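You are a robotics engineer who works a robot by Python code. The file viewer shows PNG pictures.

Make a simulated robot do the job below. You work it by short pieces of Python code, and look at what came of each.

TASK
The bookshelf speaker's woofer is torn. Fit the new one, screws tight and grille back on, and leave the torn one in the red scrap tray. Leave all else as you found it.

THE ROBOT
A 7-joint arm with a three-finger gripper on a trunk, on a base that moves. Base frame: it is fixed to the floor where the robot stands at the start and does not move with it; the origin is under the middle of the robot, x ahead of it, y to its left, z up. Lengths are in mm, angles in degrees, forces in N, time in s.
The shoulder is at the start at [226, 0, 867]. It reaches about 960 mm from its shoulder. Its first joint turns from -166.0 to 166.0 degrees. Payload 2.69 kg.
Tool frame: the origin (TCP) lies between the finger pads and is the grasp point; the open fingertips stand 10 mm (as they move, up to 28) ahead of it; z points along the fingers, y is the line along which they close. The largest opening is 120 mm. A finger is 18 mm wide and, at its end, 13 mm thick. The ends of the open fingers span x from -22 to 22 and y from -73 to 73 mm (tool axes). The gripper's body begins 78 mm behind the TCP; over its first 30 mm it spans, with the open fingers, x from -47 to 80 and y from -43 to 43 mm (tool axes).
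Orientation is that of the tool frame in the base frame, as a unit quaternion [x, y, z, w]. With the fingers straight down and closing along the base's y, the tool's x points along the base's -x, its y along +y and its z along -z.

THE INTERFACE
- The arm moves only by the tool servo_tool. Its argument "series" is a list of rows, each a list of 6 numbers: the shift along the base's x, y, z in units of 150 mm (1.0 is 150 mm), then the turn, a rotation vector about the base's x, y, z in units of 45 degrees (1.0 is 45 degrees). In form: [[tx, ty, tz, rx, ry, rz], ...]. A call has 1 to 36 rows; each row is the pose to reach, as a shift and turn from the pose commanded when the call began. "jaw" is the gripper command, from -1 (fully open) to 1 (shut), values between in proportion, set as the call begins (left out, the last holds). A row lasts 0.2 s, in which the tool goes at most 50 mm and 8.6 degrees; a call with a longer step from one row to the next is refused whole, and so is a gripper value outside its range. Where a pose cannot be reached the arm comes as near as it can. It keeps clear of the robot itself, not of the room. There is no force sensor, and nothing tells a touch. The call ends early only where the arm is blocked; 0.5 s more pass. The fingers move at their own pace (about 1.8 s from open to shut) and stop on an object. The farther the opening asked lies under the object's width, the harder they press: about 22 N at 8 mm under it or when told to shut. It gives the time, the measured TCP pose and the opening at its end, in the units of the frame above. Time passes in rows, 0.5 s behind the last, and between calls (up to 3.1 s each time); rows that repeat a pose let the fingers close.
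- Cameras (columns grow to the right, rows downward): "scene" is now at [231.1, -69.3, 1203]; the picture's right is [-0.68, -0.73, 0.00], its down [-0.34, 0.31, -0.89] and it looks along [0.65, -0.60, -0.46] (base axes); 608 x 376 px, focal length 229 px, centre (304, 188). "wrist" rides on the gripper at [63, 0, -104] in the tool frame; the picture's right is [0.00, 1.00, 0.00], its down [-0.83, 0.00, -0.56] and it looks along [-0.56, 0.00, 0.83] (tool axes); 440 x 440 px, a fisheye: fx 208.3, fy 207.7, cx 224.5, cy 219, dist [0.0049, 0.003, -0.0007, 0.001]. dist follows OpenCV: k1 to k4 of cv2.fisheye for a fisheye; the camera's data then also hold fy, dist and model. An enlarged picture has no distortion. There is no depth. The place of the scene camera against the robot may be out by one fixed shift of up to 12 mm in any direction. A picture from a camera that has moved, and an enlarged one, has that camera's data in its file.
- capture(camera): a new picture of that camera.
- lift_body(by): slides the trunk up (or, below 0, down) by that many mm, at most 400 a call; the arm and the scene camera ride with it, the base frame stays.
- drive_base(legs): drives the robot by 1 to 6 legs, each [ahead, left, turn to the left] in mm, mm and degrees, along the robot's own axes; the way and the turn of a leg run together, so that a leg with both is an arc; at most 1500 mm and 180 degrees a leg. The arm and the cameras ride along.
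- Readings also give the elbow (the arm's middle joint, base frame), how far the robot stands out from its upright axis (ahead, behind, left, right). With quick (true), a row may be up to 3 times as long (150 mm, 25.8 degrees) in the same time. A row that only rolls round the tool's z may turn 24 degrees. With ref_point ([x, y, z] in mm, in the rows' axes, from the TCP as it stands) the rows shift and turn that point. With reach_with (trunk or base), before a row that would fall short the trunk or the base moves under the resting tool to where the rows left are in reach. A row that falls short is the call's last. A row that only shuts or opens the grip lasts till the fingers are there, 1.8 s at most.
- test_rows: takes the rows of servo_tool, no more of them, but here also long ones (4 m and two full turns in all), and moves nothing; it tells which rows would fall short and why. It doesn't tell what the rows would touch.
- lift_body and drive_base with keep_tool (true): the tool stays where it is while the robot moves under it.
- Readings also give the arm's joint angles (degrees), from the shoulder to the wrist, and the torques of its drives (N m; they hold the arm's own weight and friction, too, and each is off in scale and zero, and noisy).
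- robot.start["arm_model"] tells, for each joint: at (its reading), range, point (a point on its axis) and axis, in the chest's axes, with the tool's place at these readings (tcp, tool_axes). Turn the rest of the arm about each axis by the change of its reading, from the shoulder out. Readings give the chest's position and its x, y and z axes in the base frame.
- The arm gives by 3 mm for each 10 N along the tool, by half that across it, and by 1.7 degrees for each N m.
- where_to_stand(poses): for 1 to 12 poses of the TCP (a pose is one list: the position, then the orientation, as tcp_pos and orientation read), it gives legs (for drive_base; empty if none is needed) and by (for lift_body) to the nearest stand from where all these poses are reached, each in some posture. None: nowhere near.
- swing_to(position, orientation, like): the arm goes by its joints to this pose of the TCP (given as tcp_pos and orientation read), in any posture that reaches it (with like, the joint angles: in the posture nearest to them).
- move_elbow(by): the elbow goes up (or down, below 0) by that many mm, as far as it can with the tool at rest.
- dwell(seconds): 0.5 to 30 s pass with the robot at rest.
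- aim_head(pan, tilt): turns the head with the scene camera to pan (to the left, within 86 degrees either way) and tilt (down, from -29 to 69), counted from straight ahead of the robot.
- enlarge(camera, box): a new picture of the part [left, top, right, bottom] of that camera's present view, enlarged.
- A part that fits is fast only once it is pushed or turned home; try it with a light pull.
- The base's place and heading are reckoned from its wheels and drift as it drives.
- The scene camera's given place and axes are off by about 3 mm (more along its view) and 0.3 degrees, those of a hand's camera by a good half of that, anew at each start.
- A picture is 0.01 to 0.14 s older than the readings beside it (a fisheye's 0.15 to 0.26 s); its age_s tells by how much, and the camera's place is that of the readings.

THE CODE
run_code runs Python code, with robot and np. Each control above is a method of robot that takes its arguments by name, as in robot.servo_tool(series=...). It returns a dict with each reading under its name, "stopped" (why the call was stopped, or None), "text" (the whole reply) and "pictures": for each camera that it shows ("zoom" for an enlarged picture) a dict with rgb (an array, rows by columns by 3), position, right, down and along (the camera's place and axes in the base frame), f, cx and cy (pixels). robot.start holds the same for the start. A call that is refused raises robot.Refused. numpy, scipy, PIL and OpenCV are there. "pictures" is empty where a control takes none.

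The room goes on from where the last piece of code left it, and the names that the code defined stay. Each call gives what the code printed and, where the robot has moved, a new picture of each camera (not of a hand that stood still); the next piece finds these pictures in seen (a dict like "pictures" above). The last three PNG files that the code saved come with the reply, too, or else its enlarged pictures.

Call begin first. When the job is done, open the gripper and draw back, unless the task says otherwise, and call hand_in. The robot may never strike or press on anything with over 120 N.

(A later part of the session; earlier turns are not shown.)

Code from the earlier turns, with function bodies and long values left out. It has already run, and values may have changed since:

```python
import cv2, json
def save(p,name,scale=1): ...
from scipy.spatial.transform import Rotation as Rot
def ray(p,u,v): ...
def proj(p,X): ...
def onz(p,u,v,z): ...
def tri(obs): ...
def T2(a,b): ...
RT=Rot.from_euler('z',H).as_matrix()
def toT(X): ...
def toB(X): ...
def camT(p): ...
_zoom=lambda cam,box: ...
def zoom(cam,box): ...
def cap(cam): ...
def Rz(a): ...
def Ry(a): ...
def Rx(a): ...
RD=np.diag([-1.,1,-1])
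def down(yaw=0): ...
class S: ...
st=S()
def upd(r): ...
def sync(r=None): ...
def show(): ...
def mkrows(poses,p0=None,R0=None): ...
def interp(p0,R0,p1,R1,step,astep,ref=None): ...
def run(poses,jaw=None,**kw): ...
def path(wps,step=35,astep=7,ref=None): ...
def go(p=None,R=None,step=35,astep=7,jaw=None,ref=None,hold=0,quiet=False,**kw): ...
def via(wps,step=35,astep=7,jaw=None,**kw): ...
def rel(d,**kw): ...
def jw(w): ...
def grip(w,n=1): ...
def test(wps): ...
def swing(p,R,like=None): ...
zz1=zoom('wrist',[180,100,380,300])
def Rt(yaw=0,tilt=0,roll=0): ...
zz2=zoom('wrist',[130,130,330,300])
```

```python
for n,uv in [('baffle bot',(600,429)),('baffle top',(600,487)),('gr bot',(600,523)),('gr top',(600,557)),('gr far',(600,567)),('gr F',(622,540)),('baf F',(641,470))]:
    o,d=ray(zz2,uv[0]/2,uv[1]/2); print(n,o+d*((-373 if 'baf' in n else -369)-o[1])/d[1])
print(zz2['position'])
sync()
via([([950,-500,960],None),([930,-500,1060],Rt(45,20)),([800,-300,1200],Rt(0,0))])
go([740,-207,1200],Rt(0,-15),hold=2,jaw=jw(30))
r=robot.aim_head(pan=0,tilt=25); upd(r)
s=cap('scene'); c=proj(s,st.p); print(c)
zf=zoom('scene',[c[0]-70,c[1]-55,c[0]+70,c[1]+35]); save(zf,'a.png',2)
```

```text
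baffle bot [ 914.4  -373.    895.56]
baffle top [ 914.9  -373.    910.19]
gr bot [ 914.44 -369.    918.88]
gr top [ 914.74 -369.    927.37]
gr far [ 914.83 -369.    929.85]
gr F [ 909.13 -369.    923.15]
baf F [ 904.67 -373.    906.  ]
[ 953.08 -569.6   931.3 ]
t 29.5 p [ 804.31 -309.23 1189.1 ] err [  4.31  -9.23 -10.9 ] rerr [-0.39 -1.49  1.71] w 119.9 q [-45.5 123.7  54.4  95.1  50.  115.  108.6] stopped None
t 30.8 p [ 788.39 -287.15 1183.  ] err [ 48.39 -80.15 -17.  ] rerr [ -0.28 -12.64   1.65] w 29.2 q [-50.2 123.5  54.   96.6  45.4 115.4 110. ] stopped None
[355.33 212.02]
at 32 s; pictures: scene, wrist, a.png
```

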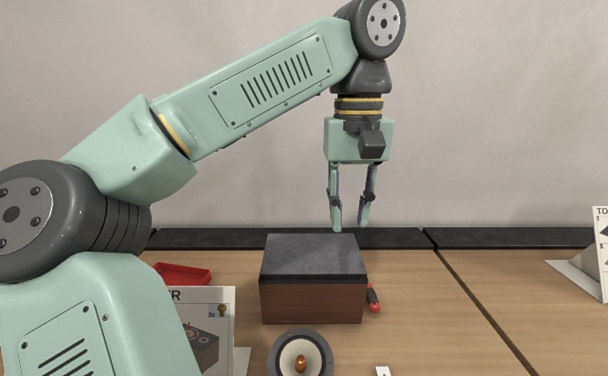

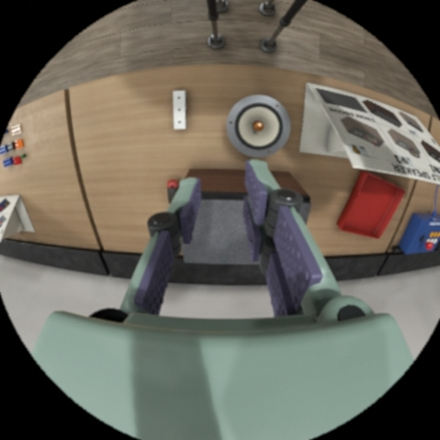

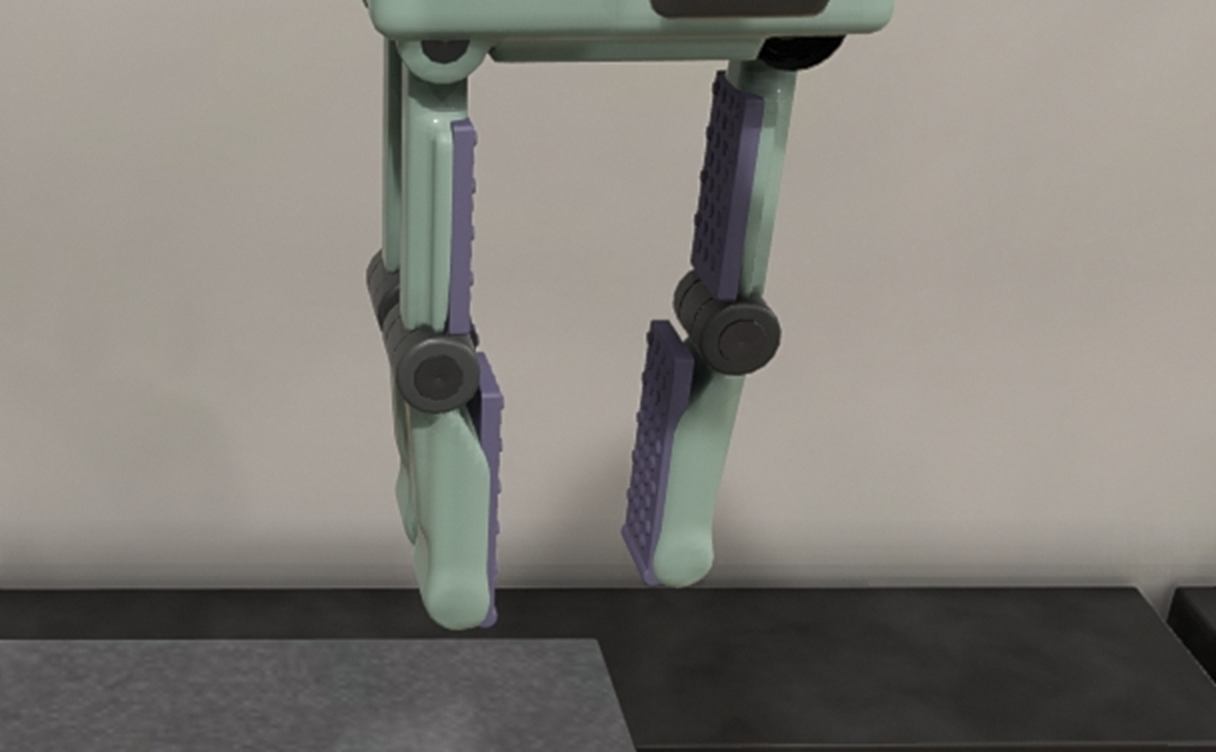

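```python
AM=robot.start['arm_model']
AX=np.array(AM['axis'],float); AX/=np.linalg.norm(AX,axis=1)[:,None]; PT=np.array(AM['point'],float); Q0=np.array(AM['at']); RNG=np.array(AM['range'])
TA=np.array(AM['tool_axes'],float).T; TC=np.array(AM['tcp'],float)
def rod(a,t):
    K=np.array([[0,-a[2],a[1]],[a[2],0,-a[0]],[-a[1],a[0],0]]); return np.eye(3)+np.sin(t)*K+(1-np.cos(t))*K@K
def fkc(q):
    R=np.eye(3); t=np.zeros(3); pts=[];axs=[]
    for i in range(7):
        pts.append(R@PT[i]+t); axs.append(R@AX[i])
        Ri=rod(AX[i],np.radians(q[i]-Q0[i])); t=R@(PT[i]-Ri@PT[i])+t; R=R@Ri
    return R@TC+t,R@TA,np.array(pts),np.array(axs)
def chest(r=None):
    r=r or st.r
    return toT(r['chest position']), RT.T@np.array(r['chest axes']).T
def fk(q,ch=None):
    c,C=ch or chest(); p,R,pts,axs=fkc(q); return c+C@p,C@R,c+pts@C.T
def ik(p,R,q0,ch=None,it=80):
    c,C=ch or chest(); pt=C.T@(np.array(p,float)-c); Rt_=C.T@R; q=np.array(q0,float)
    for k in range(it):
        pp,RR,pts,axs=fkc(q)
        e=np.r_[(pt-pp)/300,Rot.from_matrix(Rt_@RR.T).as_rotvec()]
        if np.linalg.norm(e)<1e-3 and k>25: break
        J=np.vstack([np.cross(axs,pp-pts).T/300,axs.T])
        Jp=J.T@np.linalg.inv(J@J.T+1e-4*np.eye(6))
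        lo=(q-RNG[:,0]); hi=(RNG[:,1]-q)
        g=(np.exp(-lo/12)-np.exp(-hi/12))*(0.15 if k<it-10 else 0)
        dq=Jp@e+(np.eye(7)-Jp@J)@g
        dq*=min(1,0.4/np.abs(dq).max()) if np.abs(dq).max()>0 else 1
        q=np.clip(q+np.degrees(dq),RNG[:,0],RNG[:,1])
    pp,RR,pts,axs=fkc(q)
    err=np.linalg.norm(np.r_[(pt-pp)/300,Rot.from_matrix(Rt_@RR.T).as_rotvec()])
    return q,err,min((q-RNG[:,0]).min(),(RNG[:,1]-q).min()),c+C@pts[3]
def iks(p,R,ch=None,n=24,top=6):
    rng=np.random.default_rng(0); out=[]
    for i in range(n):
        q,e,m,el=ik(p,R,rng.uniform(RNG[:,0]*0.7,RNG[:,1]*0.7),ch)
        if e<0.005 and not any(np.abs(q-o[0]).max()<20 for o in out): out.append((q,m,el))
    out.sort(key=lambda o:-o[1])
    for q,m,el in out[:top]: print('  q',q.round(0),'margin %.0f'%m,'elbow',el.round(0))
    return out
print(fk(st.q)[0],st.p,chest()[0])
_run=run
def run(poses,jaw=None,**kw):
    i=0
    while i<len(poses):
        ch=[]
        for P in poses[i:i+36]:
            if ch and np.degrees(Rot.from_matrix(P[1]@st.cR.T).magnitude())>170: break
            ch.append(P)
        a=dict(series=mkrows(ch),**kw)
        if jaw is not None: a['jaw']=float(jaw)
        r=robot.servo_tool(**a); upd(r)
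        st.cp,st.cR=np.array(ch[-1][0],float),ch[-1][1]
        extra=[l for l in r['text'].split('\n') if l.split(':')[0] not in ('time_s','tcp_pos','orientation','grip_width','joint angles','joint torques','elbow','trunk travel left (down, up)','robot x, y, heading','stands out','chest position','chest axes','head pan, tilt')]
        if extra: print('NOTE',extra)
        if r['stopped'] or any('short' in l or 'reach' in l for l in extra):
            print('STOPPED',r['stopped']); st.cp=st.p.copy(); st.cR=st.R.copy(); show(); raise RuntimeError('stopped')
        i+=len(ch)
    return r
sync()
def Rside(yaw,th,s):  # tool z heading yaw, pitched down th; closing axis in vertical plane; s=+1: thumb (-y) below
    z=Rz(yaw)@np.array([np.cos(np.radians(th)),0,-np.sin(np.radians(th))]); y=s*(Rz(yaw)@np.array([np.sin(np.radians(th)),0,np.cos(np.radians(th))]))
    return np.column_stack([np.cross(y,z),y,z])
c,C=chest()
for dx,dy,dz in [(0,0,0),(-150,0,0),(-150,-150,0)]:
  for th in (45,0):
    print(dx,dy,th); iks([900,-235,935],Rside(0,th,1),(c+[dx,dy,dz],C),n=14,top=3)
```

```text
[ 789.09 -287.14 1182.57] [ 788.43 -287.24 1183.1 ] [ 345.54 -207.86 1028.4 ]
0 0 45
  q [  62.   58.  -59.  142. -133.  109.  -43.] margin 5 elbow [ 619. -472.  853.]
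  q [-68. 101.  78. 142. -61. -79.   9.] margin 5 elbow [ 612.  105. 1101.]
  q [ -56.   66.   64.  142.  -47. -109.   31.] margin 5 elbow [659.  52. 894.]
0 0 0
-150 0 45
  q [ 59.  82. -73. 115.  53. -81. 142.] margin 30 elbow [ 511. -495.  986.]
  q [-55. 102.  86. 115. -61. -68.  21.] margin 22 elbow [ 525.   61. 1107.]
  q [ -54.   92.   80.  115.  124.   77. -154.] margin 18 elbow [ 535.   63. 1047.]
-150 0 0
  q [ 66.  30. -72. 128.  -4. -49. 121.] margin 19 elbow [ 404. -368.  723.]
  q [ 121.  -34. -104.  128.   14.  -55.   49.] margin 19 elbow [430. -47. 734.]
  q [  7.  12.  -3. 128.   5. -50.  87.] margin 19 elbow [ 405. -219.  684.]
-150 -150 45
  q [ -60.   63.   56.  112.  133.   91. -118.] margin 24 elbow [487. -88. 881.]
  q [  33.   70.  -63.  112. -144.  100.  -35.] margin 15 elbow [ 601. -517.  918.]
  q [ 39.  87. -77. 112.  50. -88. 159.] margin 13 elbow [ 596. -559. 1018.]
-150 -150 0
  q [ 41.  33. -71. 124. -26. -63. 136.] margin 23 elbow [ 474. -468.  734.]
  q [-36.  15.  20. 124. -23. -49. 100.] margin 23 elbow [ 405. -292.  690.]
  q [-83.  70.  95. 124.  11. -41.  10.] margin 23 elbow [371. -27. 904.]
at 32 s; pictures: scene, wrist
```

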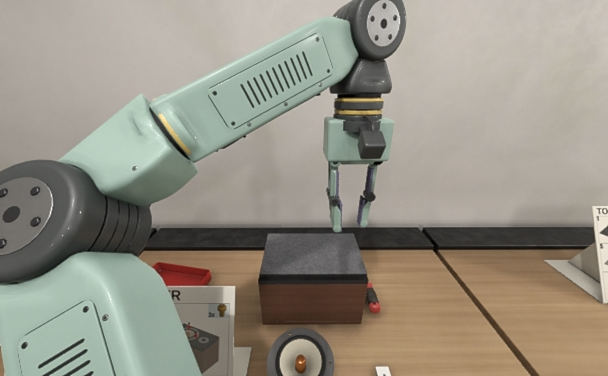

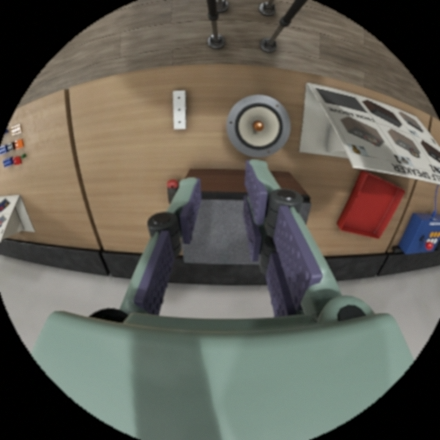

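```python
def settle(p=None,R=None,n=2,tol=0.3):
    # free air: bring the measured pose onto the target
    p=st.cp.copy() if p is None else np.array(p,float); R=st.cR.copy() if R is None else R
    for i in range(n+1):
        upd(robot.dwell(seconds=0.5))
        e=p-st.p; er=Rot.from_matrix(R@st.R.T)
        if i==n or (np.linalg.norm(e)<tol and np.degrees(er.magnitude())<0.12): break
        go(st.cp+e,er.as_matrix()@st.cR,quiet=True)
    st.cp=p.copy() if False else st.cp
    return e
def look(cam,X,half=36,aspect=None):
    s=cap(cam); c=proj(s,X); Hh,W=s['rgb'].shape[:2]
    hx=half*(W/Hh if aspect is None else aspect); hy=half
    cx=np.clip(c[0],hx,W-hx); cy=np.clip(c[1],hy,Hh-hy)
    z=zoom(cam,[cx-hx,cy-hy,cx+hx,cy+hy]); z['tp']=st.p.copy(); z['tR']=st.R.copy(); z['cam']=cam
    return z
go([760,-400,1000],down(0),jaw=-1); 
views=[]
BL=np.array([743,-396,758.])
for p,R in [([760,-400,880],down(0)),([720,-470,860],down(0)),([800,-440,860],down(45)),([740,-430,850],down(90))]:
    go(p,R,hold=1,quiet=True); upd(robot.dwell(seconds=0.6)); show()
    views.append(look('wrist',BL,half=60))
save(np.vstack([np.hstack([v['rgb'] for v in views[:2]]),np.hstack([v['rgb'] for v in views[2:4]])]),'a.png')
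```

```text
NOTE ["joints allow a turn about the tool's z of: [90.0, -260.0]"]
t 34.3 p [ 761.47 -401.03 1005.  ] err [ 1.47 -1.03  5.  ] rerr [0.09 0.14 0.18] w 119.5 q [-34.8 112.8  68.2 118.8  59.3  96.7  89.7] stopped None
NOTE ["joints allow a turn about the tool's z of: [90.0, -260.0]"]
t 36.2 p [ 763.07 -398.7   884.7 ] err [3.07 1.3  4.7 ] rerr [-0.02  0.11  0.07] w 119.5 q [-34.8 105.1  81.8 127.4  72.9  87.1  86.7] stopped None
NOTE ["joints allow a turn about the tool's z of: [100.0, -250.0]"]
t 37.9 p [ 722.24 -470.32  864.2 ] err [ 2.24 -0.32  4.2 ] rerr [-0.02  0.11  0.07] w 119.5 q [-21.1 105.7  86.1 126.2  74.9  83.8  75.1] stopped None
NOTE ["joints allow a turn about the tool's z of: [130.0, -220.0]"]
t 40.4 p [ 801.6  -440.17  864.7 ] err [ 1.6  -0.17  4.7 ] rerr [-0.13  0.19  0.29] w 119.5 q [-27.  108.3  89.8 118.1  73.5  81.5  45. ] stopped None
NOTE ["joints allow a turn about the tool's z of: [180.0, -160.0]"]
t 42.9 p [ 742.57 -430.29  854.5 ] err [ 2.57 -0.29  4.5 ] rerr [-0.19  0.13  0.34] w 119.5 q [-28.9 107.8  88.2 128.7  74.8  80.1  -9. ] stopped None
at 43 s; pictures: scene, wrist, a.png
```

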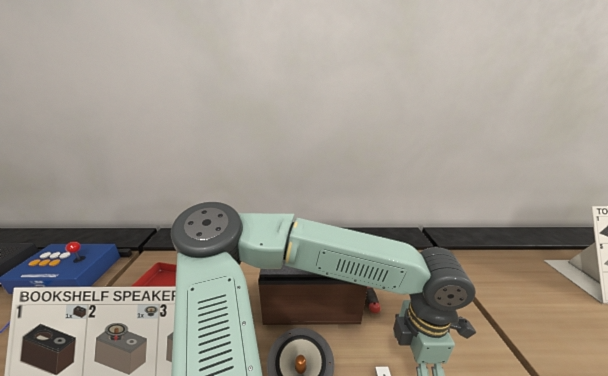

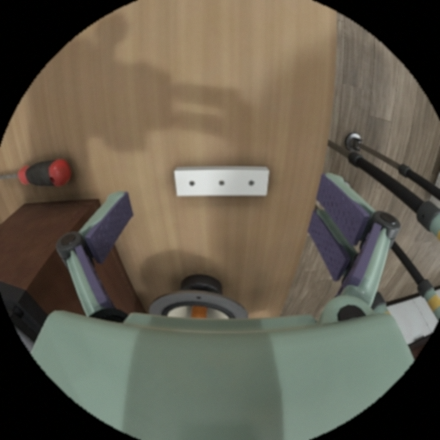

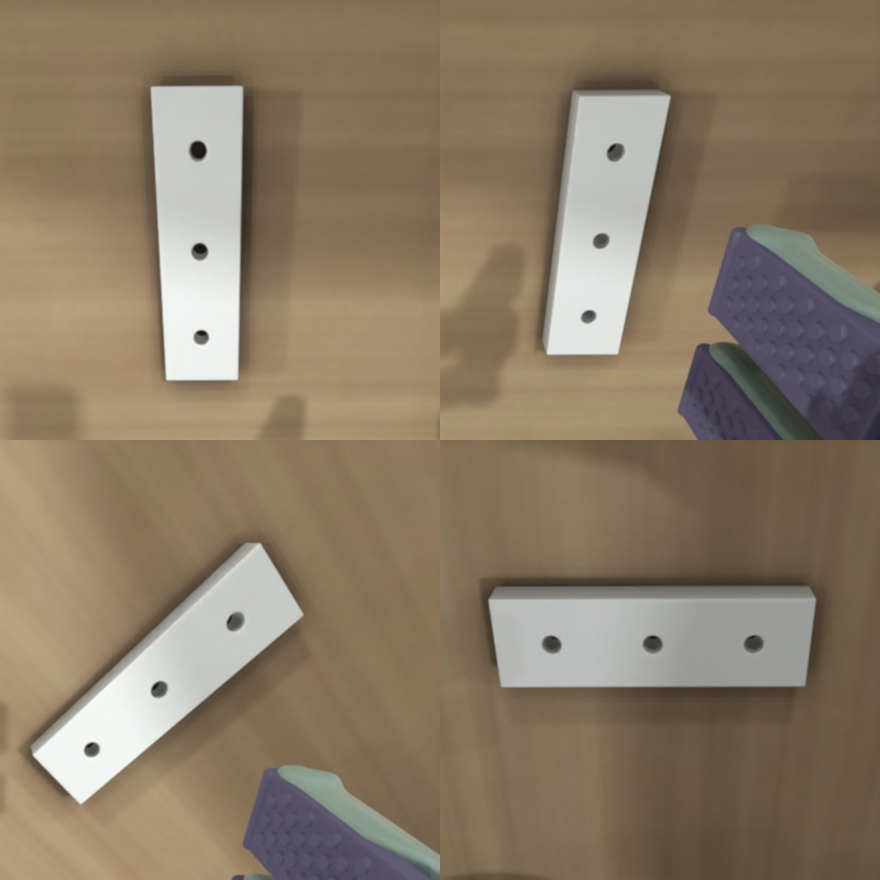

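```python
import io,contextlib
def run(poses,jaw=None,**kw):
    i=0
    while i<len(poses):
        ch=[]
        for P in poses[i:i+36]:
            if ch and np.degrees(Rot.from_matrix(P[1]@st.cR.T).magnitude())>170: break
            ch.append(P)
        a=dict(series=mkrows(ch),**kw)
        if jaw is not None: a['jaw']=float(jaw)
        r=robot.servo_tool(**a); upd(r)
        st.cp,st.cR=np.array(ch[-1][0],float),ch[-1][1]
        extra=[l for l in r['text'].split('\n') if l.split(':')[0] not in ('time_s','tcp_pos','orientation','grip_width','joint angles','joint torques','elbow','trunk travel left (down, up)','robot x, y, heading','stands out','chest position','chest axes','head pan, tilt') and not l.startswith('joints allow')]
        if extra: print('NOTE',extra)
        if r['stopped'] or any('short' in l or 'reach' in l for l in extra):
            print('STOPPED',r['stopped']); st.cp=st.p.copy(); st.cR=st.R.copy(); show(); raise RuntimeError('stopped')
        i+=len(ch)
    return r
for p,R in [([740,-430,920],down(90)),([760,-420,900],down(0)),([760,-380,900],down(-45)),([740,-400,910],down(-80)),([745,-400,820],down(0)),([720,-400,860],Rt(0,25)),([800,-400,900],Rt(0,-15))]:
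    go(p,R,hold=1,quiet=True); upd(robot.dwell(seconds=0.6)); show(); print('   chest',chest()[0])
    views.append(look('wrist',BL,half=60 if p[2]>850 else 75))
save(np.vstack([np.hstack([v['rgb'] for v in views[4:8]]),np.hstack([v['rgb'] for v in views[8:11]]+[views[0]['rgb']])]),'a.png',0.7)
```

```text
t 44.6 p [ 740.5 -431.3  924.2] err [ 0.5 -1.3  4.2] rerr [-0.19  0.13  0.34] w 119.5 q [-29.6 107.8  77.2 125.7  68.1  89.4  -8.3] stopped None
   chest [ 346.85 -207.61 1030.6 ]
t 48.1 p [ 761.76 -419.76  905.  ] err [1.76 0.24 5.  ] rerr [0.07 0.25 0.43] w 119.5 q [-29.5  98.3  76.  124.5  75.   96.6  82.8] stopped None
   chest [ 345.64 -206.83 1030.1 ]
t 50.5 p [ 762.47 -379.    904.8 ] err [2.47 1.   4.8 ] rerr [-0.2   0.16  0.26] w 119.5 q [-36.3  95.7  74.2 128.6  75.4  98.5 130.5] stopped None
   chest [ 346.54 -207.64 1033.  ]
t 52.6 p [ 742.9  -400.71  913.9 ] err [ 2.9  -0.71  3.9 ] rerr [-0.05  0.16  0.01] w 119.5 q [-31.2  93.8  71.4 129.1  75.  101.8 159.9] stopped None
   chest [ 346.54 -207.64 1033.  ]
t 55.9 p [ 745.71 -399.15  825.4 ] err [0.71 0.85 5.4 ] rerr [-0.02  0.11  0.3 ] w 119.5 q [-33.2  94.1  87.  131.6  84.9  89.5  81.5] stopped None
   chest [ 346.54 -207.64 1033.  ]
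NOTE ['out of reach, approached as far as the arm can: row 4 (row 4: joint 4 at its end (1 is at the shoulder); short by 3.0 mm and 2.0 degrees)']
STOPPED None
t 57.2 p [ 726.64 -399.92  860.5 ] err [0. 0. 0.] rerr [0. 0. 0.] w 119.5 q [-29.1 103.9  83.9 146.8  97.7  92.6  61.4] stopped None
Traceback (most recent call last):
  File "code15", line 21, in <module>
    go(p,R,hold=1,quiet=True); upd(robot.dwell(seconds=0.6)); show(); print('   chest',chest()[0])
    ~~^^^^^^^^^^^^^^^^^^^^^^^
  File "code9", line 56, in go
    r=run(ps,jaw,**kw)
  File "code15", line 17, in run
    print('STOPPED',r['stopped']); st.cp=st.p.copy(); st.cR=st.R.copy(); show(); raise RuntimeError('stopped')
                                                                                 ^^^^^^^^^^^^^^^^^^^^^^^^^^^^^
RuntimeError: stopped
at 57 s; pictures: scene, wrist, 082_zoom.png, 086_zoom.png, 090_zoom.png
```

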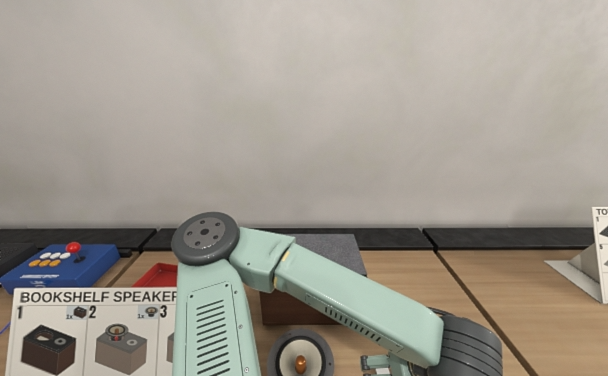

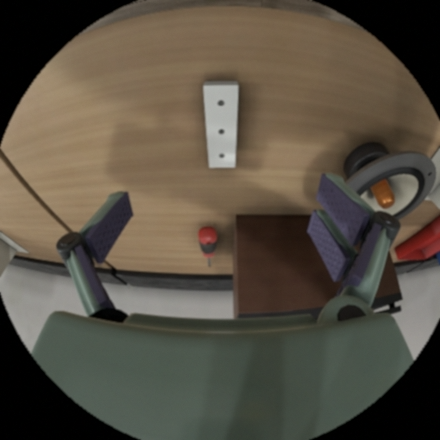

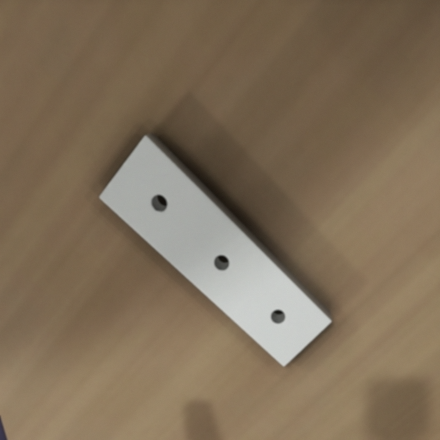

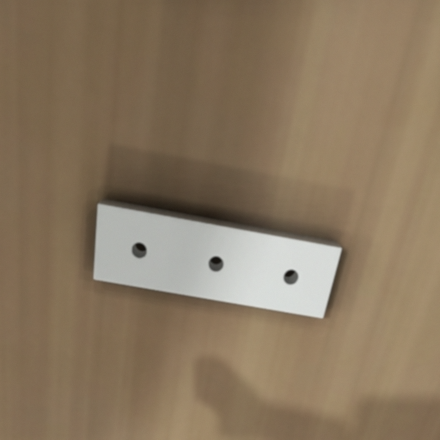

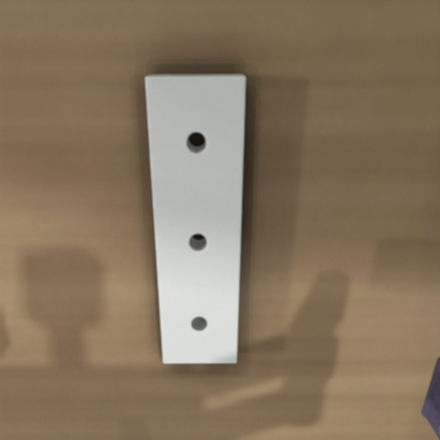

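```python
go([770,-420,900],down(0),hold=2); sync()
from scipy.optimize import least_squares
from scipy import ndimage as ndi
def blob(z,uv,rad=14,dark=True,thr=None):
    g=z['rgb'].astype(float).mean(2); u,v=int(round(uv[0])),int(round(uv[1]))
    y0,x0=max(v-rad,0),max(u-rad,0); sub=g[y0:v+rad+1,x0:u+rad+1]
    bg=np.percentile(sub,75 if dark else 25)
    m=sub<bg*(thr or 0.78) if dark else sub>bg*(thr or 1.3)
    lab,n=ndi.label(m)
    if n==0: return None
    best=min(range(1,n+1),key=lambda k:np.hypot(*(np.array(ndi.center_of_mass(lab==k))-[v-y0,u-x0]))+(100 if (lab==k).sum()<12 else 0))
    mm=ndi.binary_fill_holes(lab==best); cy,cx=ndi.center_of_mass(mm)
    return np.array([cx+x0,cy+y0])
BH=np.array([[774.4,-395.6,759],[742.8,-396.2,759],[711.5,-397,759]])
for it in range(2):
    obs=[[blob(v,proj(v,X),18) for X in BH] for v in views]
    for k in range(3):
        X,e=tri([(v,*o[k]) for v,o in zip(views,obs)]); BH[k]=X
        if it: print(X,e)
for v in views:
    print(v['tR'].T@(v['position']-v['tp']),Rot.from_matrix(v['tR'].T@np.column_stack([v['right'],v['down'],v['along']])).as_rotvec(degrees=True))
def corr(v,x):
    q=dict(v); C=np.column_stack([v['right'],v['down'],v['along']])
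    q['position']=v['position']+C@x[:3]; C2=C@Rot.from_rotvec(x[3:6],degrees=True).as_matrix()
    q['right'],q['down'],q['along']=C2.T; return q
def res(x):
    out=[]
    for v,o in zip(views,obs):
        q=corr(v,x[:6])
        for k in range(3):
            oo,d=ray(q,*o[k]); X=x[6+3*k:9+3*k]; out+=list(np.cross(X-oo,d))
    return np.r_[out,x[:3]/1.7*0.3,x[3:6]/0.17*0.3]
f=least_squares(res,np.r_[np.zeros(6),BH.ravel()]); print(f.x[:6],f.x[6:].reshape(3,3)); print(np.linalg.norm(f.fun[:-6].reshape(-1,3,3),axis=2))
```

```text
t 58.6 p [ 769.03 -421.18  900.9 ] err [-0.97 -1.18  0.9 ] rerr [-0.02  0.11  0.18] w 119.5 q [-29.7  99.3  77.8 123.9  75.4  94.7  84.1] stopped None
[ 768.35 -398.32  777.  ] [4.1  3.2  3.15 1.93 4.31 5.95 2.09 2.75 6.39]
[ 739.28 -399.15  777.19] [3.97 2.59 2.82 1.38 3.61 6.11 2.64 3.01 5.44]
[ 710.24 -402.42  761.04] [1.16 2.92 3.13 9.11 3.1  2.44 1.28 1.46 1.25]
[  63.18    0.68 -104.08] [-26.47 -26.35  86.94]
[  63.28    0.41 -103.28] [-26.47 -26.2   86.91]
[  62.9     0.29 -104.25] [-26.58 -26.42  86.84]
[  62.67   -0.54 -103.79] [-26.48 -26.41  86.91]
[  61.41    0.1  -102.6 ] [-26.57 -26.41  86.94]
[  62.28    0.09 -103.23] [-26.52 -26.47  86.91]
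[  64.06   -0.59 -103.14] [-26.56 -26.35  86.94]
[  63.29   -0.36 -104.52] [-26.55 -26.27  86.82]
[  61.56    0.2  -102.68] [-26.5  -26.49  87.09]
[ 6.    4.11  4.74  1.13 -1.11  0.14] [[ 768.44 -397.28  777.68]
 [ 739.97 -397.85  778.16]
 [ 711.31 -400.88  761.83]]
[[2.81 2.6  0.  ]
 [2.03 1.7  2.9 ]
 [3.66 3.43 2.44]
 [1.06 1.69 8.41]
 [2.26 1.78 4.03]
 [5.39 5.42 1.87]
 [2.57 3.02 1.39]
 [3.28 3.18 1.3 ]
 [4.75 3.5  1.25]]
at 59 s; pictures: scene, wrist
```

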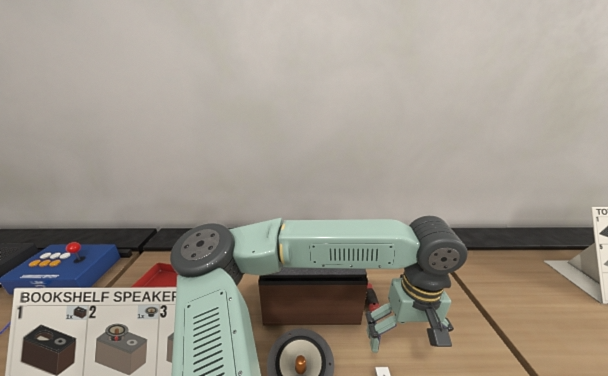

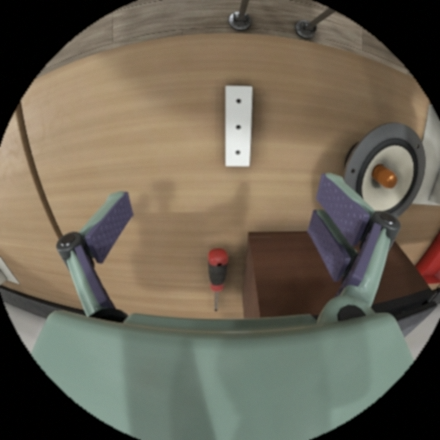

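```python
def holes_in_white(z):
    im=z['rgb'].astype(float); sat=(im.max(2)-im.min(2))/(im.max(2)+1); g=im.mean(2)
    m=(sat<0.12)&(g>105); lab,n=ndi.label(m); k=1+np.argmax([(lab==i).sum() for i in range(1,n+1)])
    blk=ndi.binary_fill_holes(lab==k); inner=ndi.binary_erosion(blk,iterations=10)
    bg=ndi.grey_closing(ndi.gaussian_filter(g,1),size=(31,31))
    hm=(g<0.8*bg)&inner; lab,n=ndi.label(hm); out=[]
    for i in range(1,n+1):
        mm=ndi.binary_fill_holes(lab==i)
        if mm.sum()>40: cy,cx=ndi.center_of_mass(mm); out.append((cx,cy))
    return np.array(out)
BH=np.array([[774.4,-395.6,759],[742.8,-396.2,759],[711.5,-397,759]])
obs=[]
for v in views:
    h=holes_in_white(v); obs.append([h[np.argmin(np.linalg.norm(h-proj(v,X),axis=1))] for X in BH]); print(len(h),end=' ')
for k in range(3):
    X,e=tri([(v,*o[k]) for v,o in zip(views,obs)]); BH[k]=X; print(X,e)
f=least_squares(res,np.r_[np.zeros(6),BH.ravel()]); print(f.x[:6],f.x[6:].reshape(3,3)); print(np.linalg.norm(f.fun[:-6].reshape(-1,3,3),axis=2).T)
```

```text
3 3 3 3 3 3 3 3 3 [ 775.17 -402.58  752.16] [0.71 0.76 1.04 2.44 1.15 1.13 1.38 0.93 0.19]
[ 743.06 -402.91  752.05] [0.77 0.68 0.92 2.47 1.18 1.19 1.36 0.89 0.29]
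[ 710.9  -403.26  751.9 ] [0.78 0.6  0.9  2.45 1.16 1.27 1.26 0.95 0.4 ]
[ 1.48  1.17  0.52  0.22 -0.04  0.02] [[ 775.03 -401.74  752.86]
 [ 743.04 -402.08  752.87]
 [ 711.01 -402.44  752.81]]
[[0.29 0.71 0.62 1.1  0.69 0.66 0.31 0.63 0.52]
 [0.33 0.64 0.52 1.1  0.72 0.69 0.28 0.66 0.59]
 [0.38 0.58 0.49 1.08 0.7  0.75 0.22 0.63 0.66]]
at 59 s; pictures: none, as the robot has not moved
```

```python
cm=[([760,-400,880],down(0)),([720,-470,860],down(0)),([800,-440,860],down(45)),([740,-430,850],down(90)),([740,-430,920],down(90)),([760,-420,900],down(0)),([760,-380,900],down(-45)),([740,-400,910],down(-80)),([745,-400,820],down(0))]
off=np.mean([v['tp']-c[0] for v,c in zip(views,cm)],0); roff=Rot.from_rotvec(np.mean([Rot.from_matrix(v['tR']@c[1].T).as_rotvec() for v,c in zip(views,cm)],0)).as_matrix()
CP=np.mean([v['tR'].T@(v['position']-v['tp']) for v in views],0); CR=Rot.from_matrix([v['tR'].T@np.column_stack([v['right'],v['down'],v['along']]) for v in views]).mean().as_matrix()
print(off,CP,CR)
def withpose(v,p,R):
    q=dict(v); q['position']=p+R@CP; q['right'],q['down'],q['along']=(R@CR).T; return q
def campose(v):
    R=np.column_stack([v['right'],v['down'],v['along']])@CR.T; return v['position']-R@CP,R
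V0=list(views)
def mix(ws):
    out=[]
    for v,c in zip(V0,cm):
        P=[campose(v),(v['tp'],v['tR']),(np.array(c[0])+off,roff@c[1])]
        p=sum(w*a[0] for w,a in zip(ws,P))/sum(ws); R=Rot.from_matrix([a[1] for a in P]).mean(weights=np.array(ws)+1e-9).as_matrix()
        out.append(withpose(v,p,R))
    return out
for ws in [(1,0,0),(0,1,0),(0,0,1),(1,1,0),(1,1,1),(1,1,3)]:
    views=mix(ws); f=least_squares(res,np.r_[np.zeros(6),BH.ravel()]); e=np.linalg.norm(f.fun[:-6].reshape(-1,3,3),axis=2)[:,1]
    print(ws,f.x[:6],f.x[9:12],e,np.sqrt((e**2).mean()).round(2))
views=V0
```

```text
[1.98 0.07 4.6 ] [  62.74    0.03 -103.51] [[ 0.   -0.83 -0.56]
 [ 1.    0.    0.  ]
 [-0.   -0.56  0.83]]
(1, 0, 0) [ 1.49  1.16  0.51  0.22 -0.04  0.02] [ 743.04 -402.08  752.86] [0.33 0.64 0.52 1.1  0.72 0.7  0.28 0.66 0.59] 0.66
(0, 1, 0) [ 0.13  1.18  0.61  0.26  0.22 -0.14] [ 743.14 -402.87  752.34] [0.38 0.37 0.57 0.81 0.54 1.   0.75 0.22 1.28] 0.73
(0, 0, 1) [0.72 1.41 0.94 0.31 0.2  0.24] [ 743.   -402.34  754.08] [1.62 0.34 1.08 0.54 0.43 0.48 0.84 0.45 0.46] 0.8
(1, 1, 0) [ 0.81  1.11  0.68  0.24  0.09 -0.06] [ 743.09 -402.48  752.47] [0.21 0.25 0.52 0.89 0.57 0.69 0.32 0.43 0.85] 0.58
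(1, 1, 1) [0.78 1.19 0.79 0.27 0.13 0.04] [ 743.06 -402.43  752.97] [0.68 0.28 0.71 0.41 0.3  0.62 0.46 0.34 0.72] 0.53
(1, 1, 3) [0.75 1.27 0.87 0.28 0.16 0.12] [ 743.03 -402.39  753.39] [1.05 0.3  0.85 0.03 0.19 0.56 0.61 0.33 0.61] 0.59
at 59 s; pictures: none, as the robot has not moved
```

```python
XC=np.array([0.8,1.15,0.7,0.25,0.1,0.0])
def fixw(v):
    pc,Rc=campose(v); p=(pc+st.p)/2; R=Rot.from_matrix([Rc,st.R]).mean().as_matrix()
    q=corr(withpose(v,p,R),XC); q['tp']=p; q['tR']=R; q['cp']=st.cp.copy(); q['cR']=st.cR.copy(); return q
XS=np.zeros(3)
def fixs(v):
    q=dict(v); q['position']=v['position']+XS; return q
def cap(cam):
    r=robot.capture(camera=cam); v=camT(r['pictures'][cam]); return fixw(v) if cam=='wrist' else fixs(v)
def zoom(cam,box):
    v=camT(_zoom(cam,box)); return fixw(v) if cam=='wrist' else fixs(v)
def look(cam,X,half=36,aspect=None):
    s=cap(cam); c=proj(s,X); Hh,W=s['rgb'].shape[:2]
    hx=half*(W/Hh if aspect is None else aspect); hy=half
    cx=np.clip(c[0],hx,W-hx); cy=np.clip(c[1],hy,Hh-hy)
    return zoom(cam,[cx-hx,cy-hy,cx+hx,cy+hy])
def rest(t=0.5): upd(robot.dwell(seconds=t))
def rect(v,z,xr,yr,res=0.5):
    # top view of plane z: up=+x, left=+y
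    xs=np.arange(xr[1],xr[0],-res); ys=np.arange(yr[1],yr[0],-res)
    G=np.stack(np.meshgrid(xs,ys,indexing='ij'),-1); X=np.concatenate([G,np.full(G.shape[:2]+(1,),z)],-1)
    uv=proj(v,X).astype(np.float32); return cv2.remap(v['rgb'],uv[...,0],uv[...,1],cv2.INTER_CUBIC)
def grid(im,xr,yr,res,step=10,col=(0,255,255)):
    im=im.copy(); ov=im.copy()
    for x in np.arange(np.ceil(xr[0]/step)*step,xr[1],step):
        r_=int(round((xr[1]-x)/res)); cv2.line(ov,(0,r_),(im.shape[1],r_),col,1)
    for y in np.arange(np.ceil(yr[0]/step)*step,yr[1],step):
        c_=int(round((yr[1]-y)/res)); cv2.line(ov,(c_,0),(c_,im.shape[0]),col,1)
    im=cv2.addWeighted(im,0.75,ov,0.25,0)
    for x in np.arange(np.ceil(xr[0]/step)*step,xr[1],step): cv2.putText(im,'%g'%x,(2,int((xr[1]-x)/res)-2),0,0.35,(255,255,0),1)
    for y in np.arange(np.ceil(yr[0]/step)*step,yr[1],step): cv2.putText(im,'%g'%y,(int((yr[1]-y)/res)+2,10),0,0.35,(255,255,0),1)
    return im
def top(v,z,xr,yr,res=0.5,step=10): return grid(rect(v,z,xr,yr,res),xr,yr,res,step)
go([900,-480,900],down(0)); go([1010,-480,860],hold=1); rest()
sd1=look('wrist',[1010,-420,755],half=105)
go([1010,-520,860],down(90),hold=1); rest()
sd2=look('wrist',[1010,-420,755],half=105)
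save(np.hstack([sd1['rgb'],sd2['rgb']]),'a.png',1.8)
```

```text
t 60.6 p [ 900.42 -478.33  898.4 ] err [ 0.42  1.67 -1.6 ] rerr [ 0.34  0.07 -0.04] w 119.5 q [-16.7  99.1  83.5  94.5  80.4  96.1 101.5] stopped None
t 62.0 p [1008.31 -476.45  860.3 ] err [-1.69  3.55  0.3 ] rerr [ 0.25 -0.07 -0.04] w 119.5 q [ -9.7  95.9  88.2  70.9  85.2  93.9 118.8] stopped None
t 65.6 p [1009.21 -519.9   860.8 ] err [-0.79  0.1   0.8 ] rerr [ 0.28  0.22 -0.17] w 119.5 q [-2.7 96.7 90.  63.6 84.  93.4 29.3] stopped None
at 66 s; pictures: scene, wrist, a.png
```

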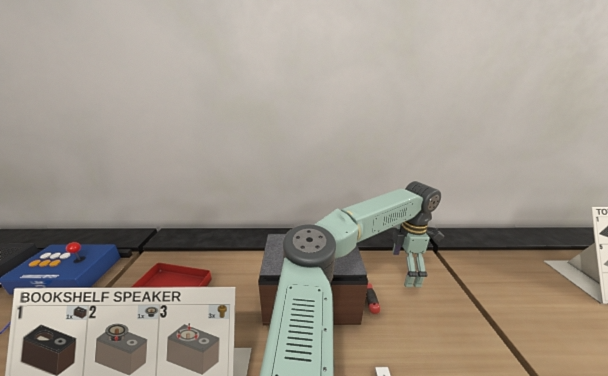

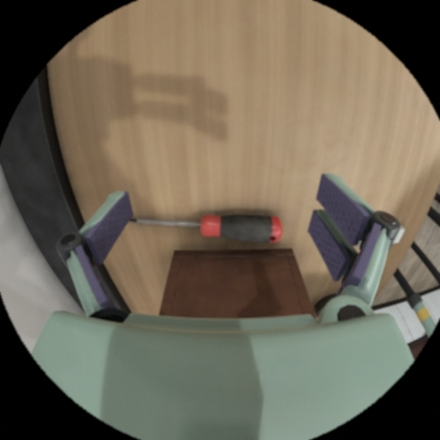

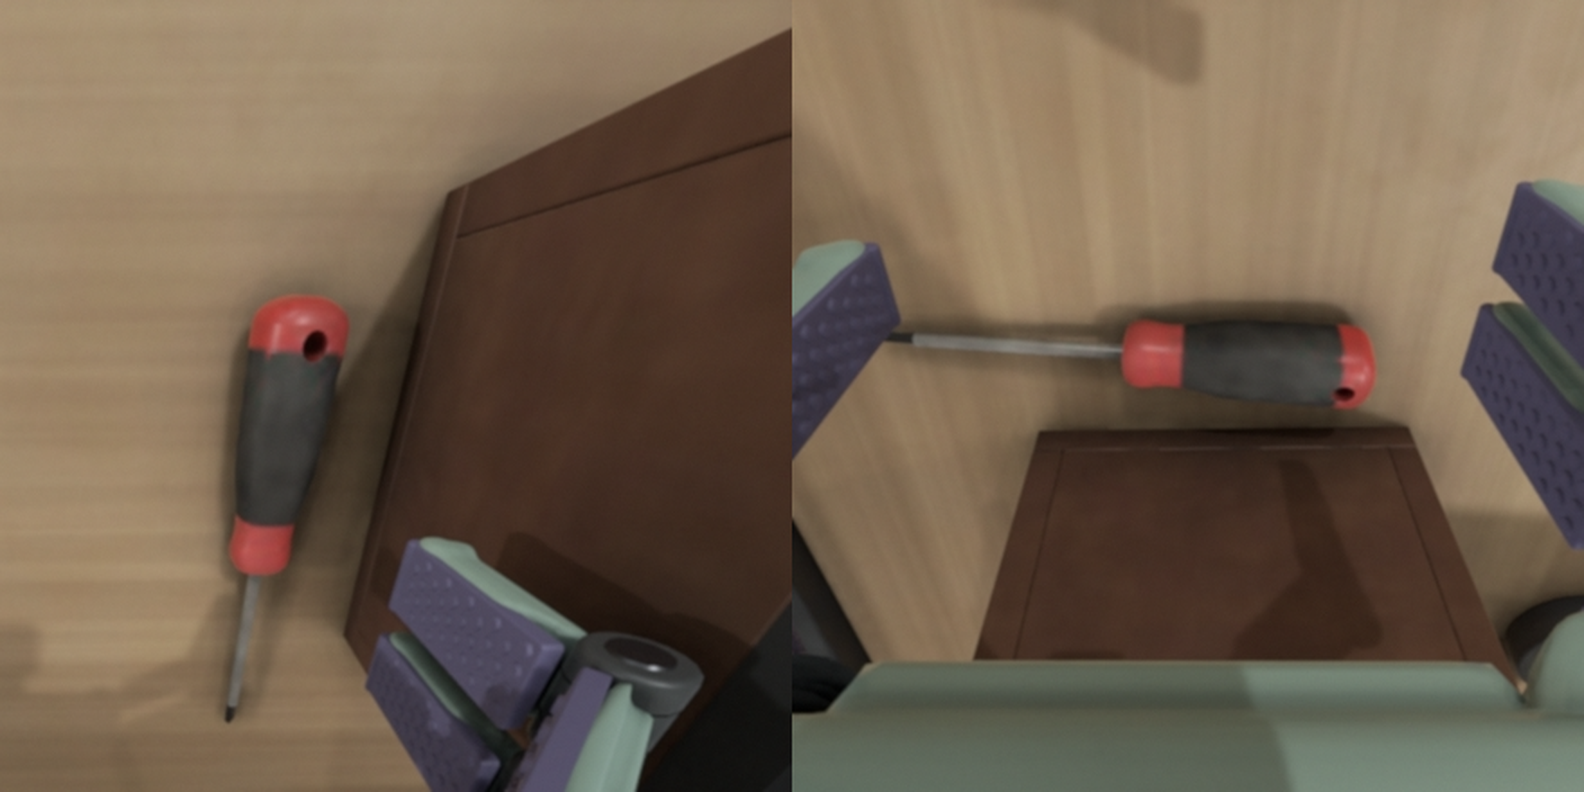

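```python
def P2(a,b): return tri([(sd1,a[0]/1.8,a[1]/1.8),(sd2,(b[0]-792)/1.8,b[1]/1.8)])
print('cab FR bot',*P2((448,192),(1408,427))); print('cab BR bot',*P2((345,633),(1039,431)))
print('shaft root',*P2((254,572),(1123,352))); print('tip dark start',*P2((231,707),(913,339))); print('hole',*P2((314,346),(1345,395)))
save(np.hstack([top(sd1,756,(900,1150),(-460,-360),0.3),top(sd2,756,(900,1150),(-460,-360),0.3)]),'a.png')
def show():
    e=Rot.from_matrix(st.R@st.cR.T).as_rotvec(degrees=True)
    print('t',st.r['time_s'],'p',st.p.round(1),'err',(st.p-st.cp).round(1),'rerr',e.round(1),'w',st.w,'q',st.q.round(0),'elb',toT(st.r['elbow']).round(0),st.r['stopped'] or '')
show()
via([([980,-520,1050],down(45)),([950,-400,1080],down(0))])
r=robot.move_elbow(by=200); upd(r); show()
r=robot.aim_head(pan=0,tilt=40); upd(r)
```

```text
cab FR bot [ 906.17 -378.52  741.31] [0.5 0.5]
cab BR bot [1081.61 -374.5   738.75] [0.55 0.55]
shaft root [1037.13 -432.51  756.34] [0.51 0.51]
tip dark start [1123.44 -434.84  749.9 ] [0.27 0.27]
hole [ 949.36 -425.17  774.33] [0.18 0.18]
t 66.1 p [1009.3 -519.9  860.7] err [-0.7  0.1  0.7] rerr [ 0.3  0.2 -0.2] w 119.5 q [-3. 97. 90. 64. 84. 93. 29.] elb [ 806. -222. 1074.] 
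t 69.4 p [ 948.9 -399.  1079.2] err [-1.1  1.  -0.8] rerr [ 0.   0.  -0.4] w 119.5 q [-21. 112.  72.  76.  72. 112. 118.] elb [ 766. -122. 1175.] 
t 70.5 p [ 948.6 -399.4 1079.3] err [-1.4  0.6 -0.7] rerr [ 0.1  0.1 -0.3] w 119.5 q [-23. 123.  86.  76.  58. 101. 123.] elb [ 735. -120. 1228.]
at 72 s; pictures: scene, wrist, a.png
```

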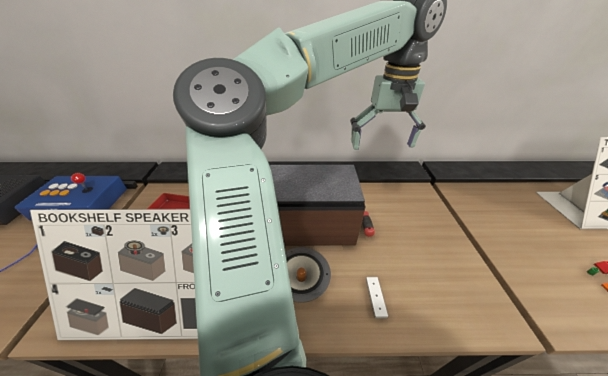

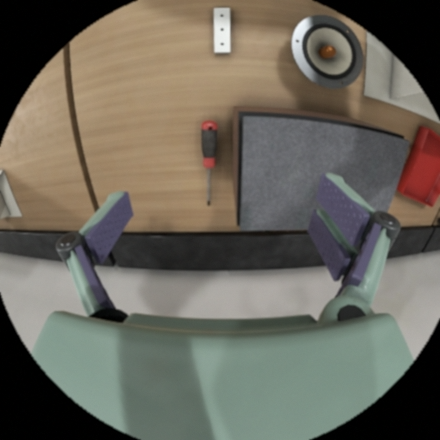

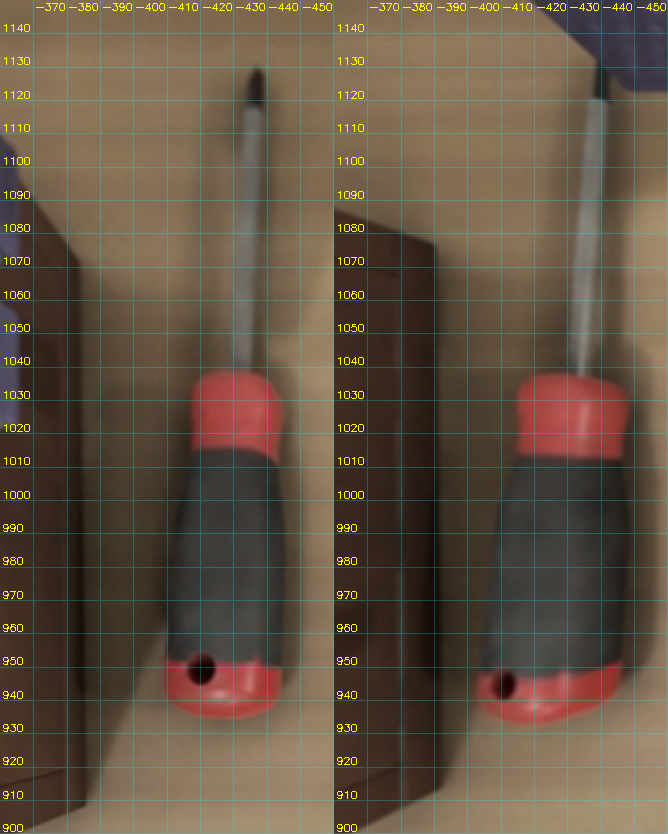

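```python
go([980,-240,1060],hold=1); rest(); g1=look('wrist',[990,-240,928],half=125); g1f=cap('wrist')
go([900,-240,1060],hold=1); rest(); g2=look('wrist',[990,-240,928],half=115)
go([1000,60,1090],hold=1); rest(); t1=look('wrist',[1060,160,760],half=80); t1f=cap('wrist')
save(np.hstack([top(g1,928,(880,1100),(-400,-80),0.4),top(g2,928,(880,1100),(-400,-80),0.4)]),'a.png')
save(top(t1f,775,(750,1230),(-150,400),0.7,50),'b.png')
```

```text
t 73.1 p [ 981.3 -238.9 1060.9] err [1.3 1.1 0.9] rerr [-0.   0.1 -0.3] w 119.5 q [-41. 114.  77.  80.  67. 106. 136.] elb [ 716.  -20. 1186.] 
t 74.9 p [ 898.8 -239.2 1059.5] err [-1.2  0.8 -0.5] rerr [ 0.2 -0.1 -0.2] w 119.5 q [-51. 115.  70.  98.  62. 104. 126.] elb [ 673.   26. 1192.] 
NOTE ['out of reach, approached as far as the arm can: row 10 (row 10: joint 6, 7 at its end (1 is at the shoulder); short by 21.0 mm and 0.0 degrees)']
STOPPED None
t 77.7 p [ 991.3   41.1 1089.3] err [0. 0. 0.] rerr [0. 0. 0.] w 119.5 q [-55. 110.  72.  58.  81. 115. 172.] elb [ 662.   49. 1166.] 
Traceback (most recent call last):
  File "code21", line 4, in <module>
    go([1000,60,1090],hold=1); rest(); t1=look('wrist',[1060,160,760],half=80); t1f=cap('wrist')
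    ~~^^^^^^^^^^^^^^^^^^^^^^^
  File "code9", line 56, in go
    r=run(ps,jaw,**kw)
  File "code15", line 17, in run
    print('STOPPED',r['stopped']); st.cp=st.p.copy(); st.cR=st.R.copy(); show(); raise RuntimeError('stopped')
                                                                                 ^^^^^^^^^^^^^^^^^^^^^^^^^^^^^
RuntimeError: stopped
at 78 s; pictures: scene, wrist, 113_zoom.png, 118_zoom.png
```

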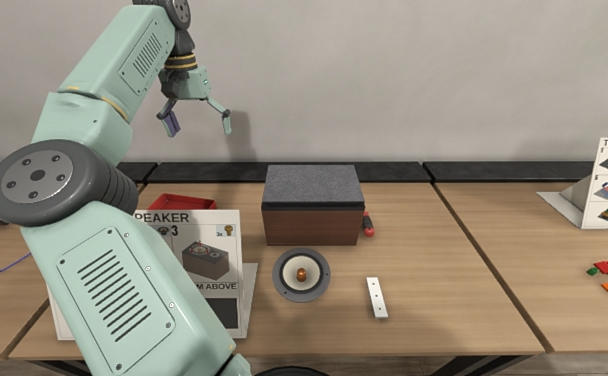

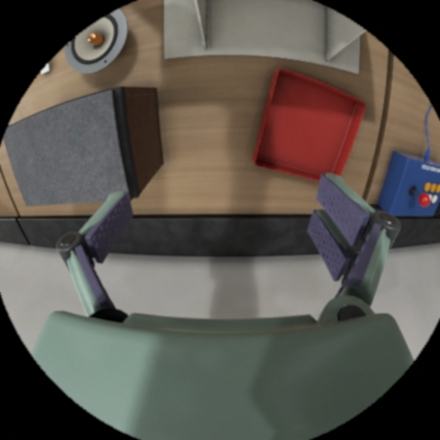

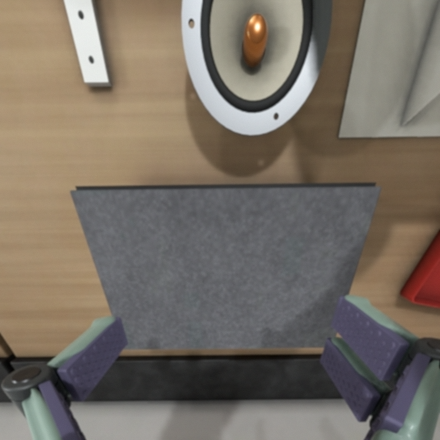

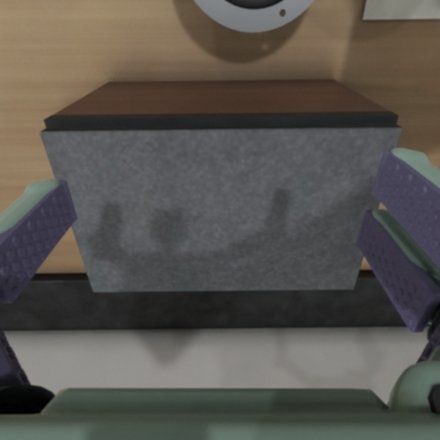

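```python
rest(); t1f=cap('wrist'); g3=look('wrist',[990,-150,900],half=60)
print('FR',*tri([(g1,71,191),(g2,41,131)])); print('FL',*tri([(g1,380,188),(g2,402,127)]))
save(np.hstack([top(g1,928,(880,1100),(-400,-80),0.4),top(g2,928,(880,1100),(-400,-80),0.4)]),'a.png')
save(top(t1f,775,(750,1230),(-150,400),0.7,50),'b.png')
save(g3,'c.png',2)
```

```text
FR [ 910.04 -376.93  924.47] [0.5 0.5]
FL [ 907.43 -101.34  923.45] [0.66 0.66]
at 78 s; pictures: scene, wrist, a.png, b.png, c.png
```

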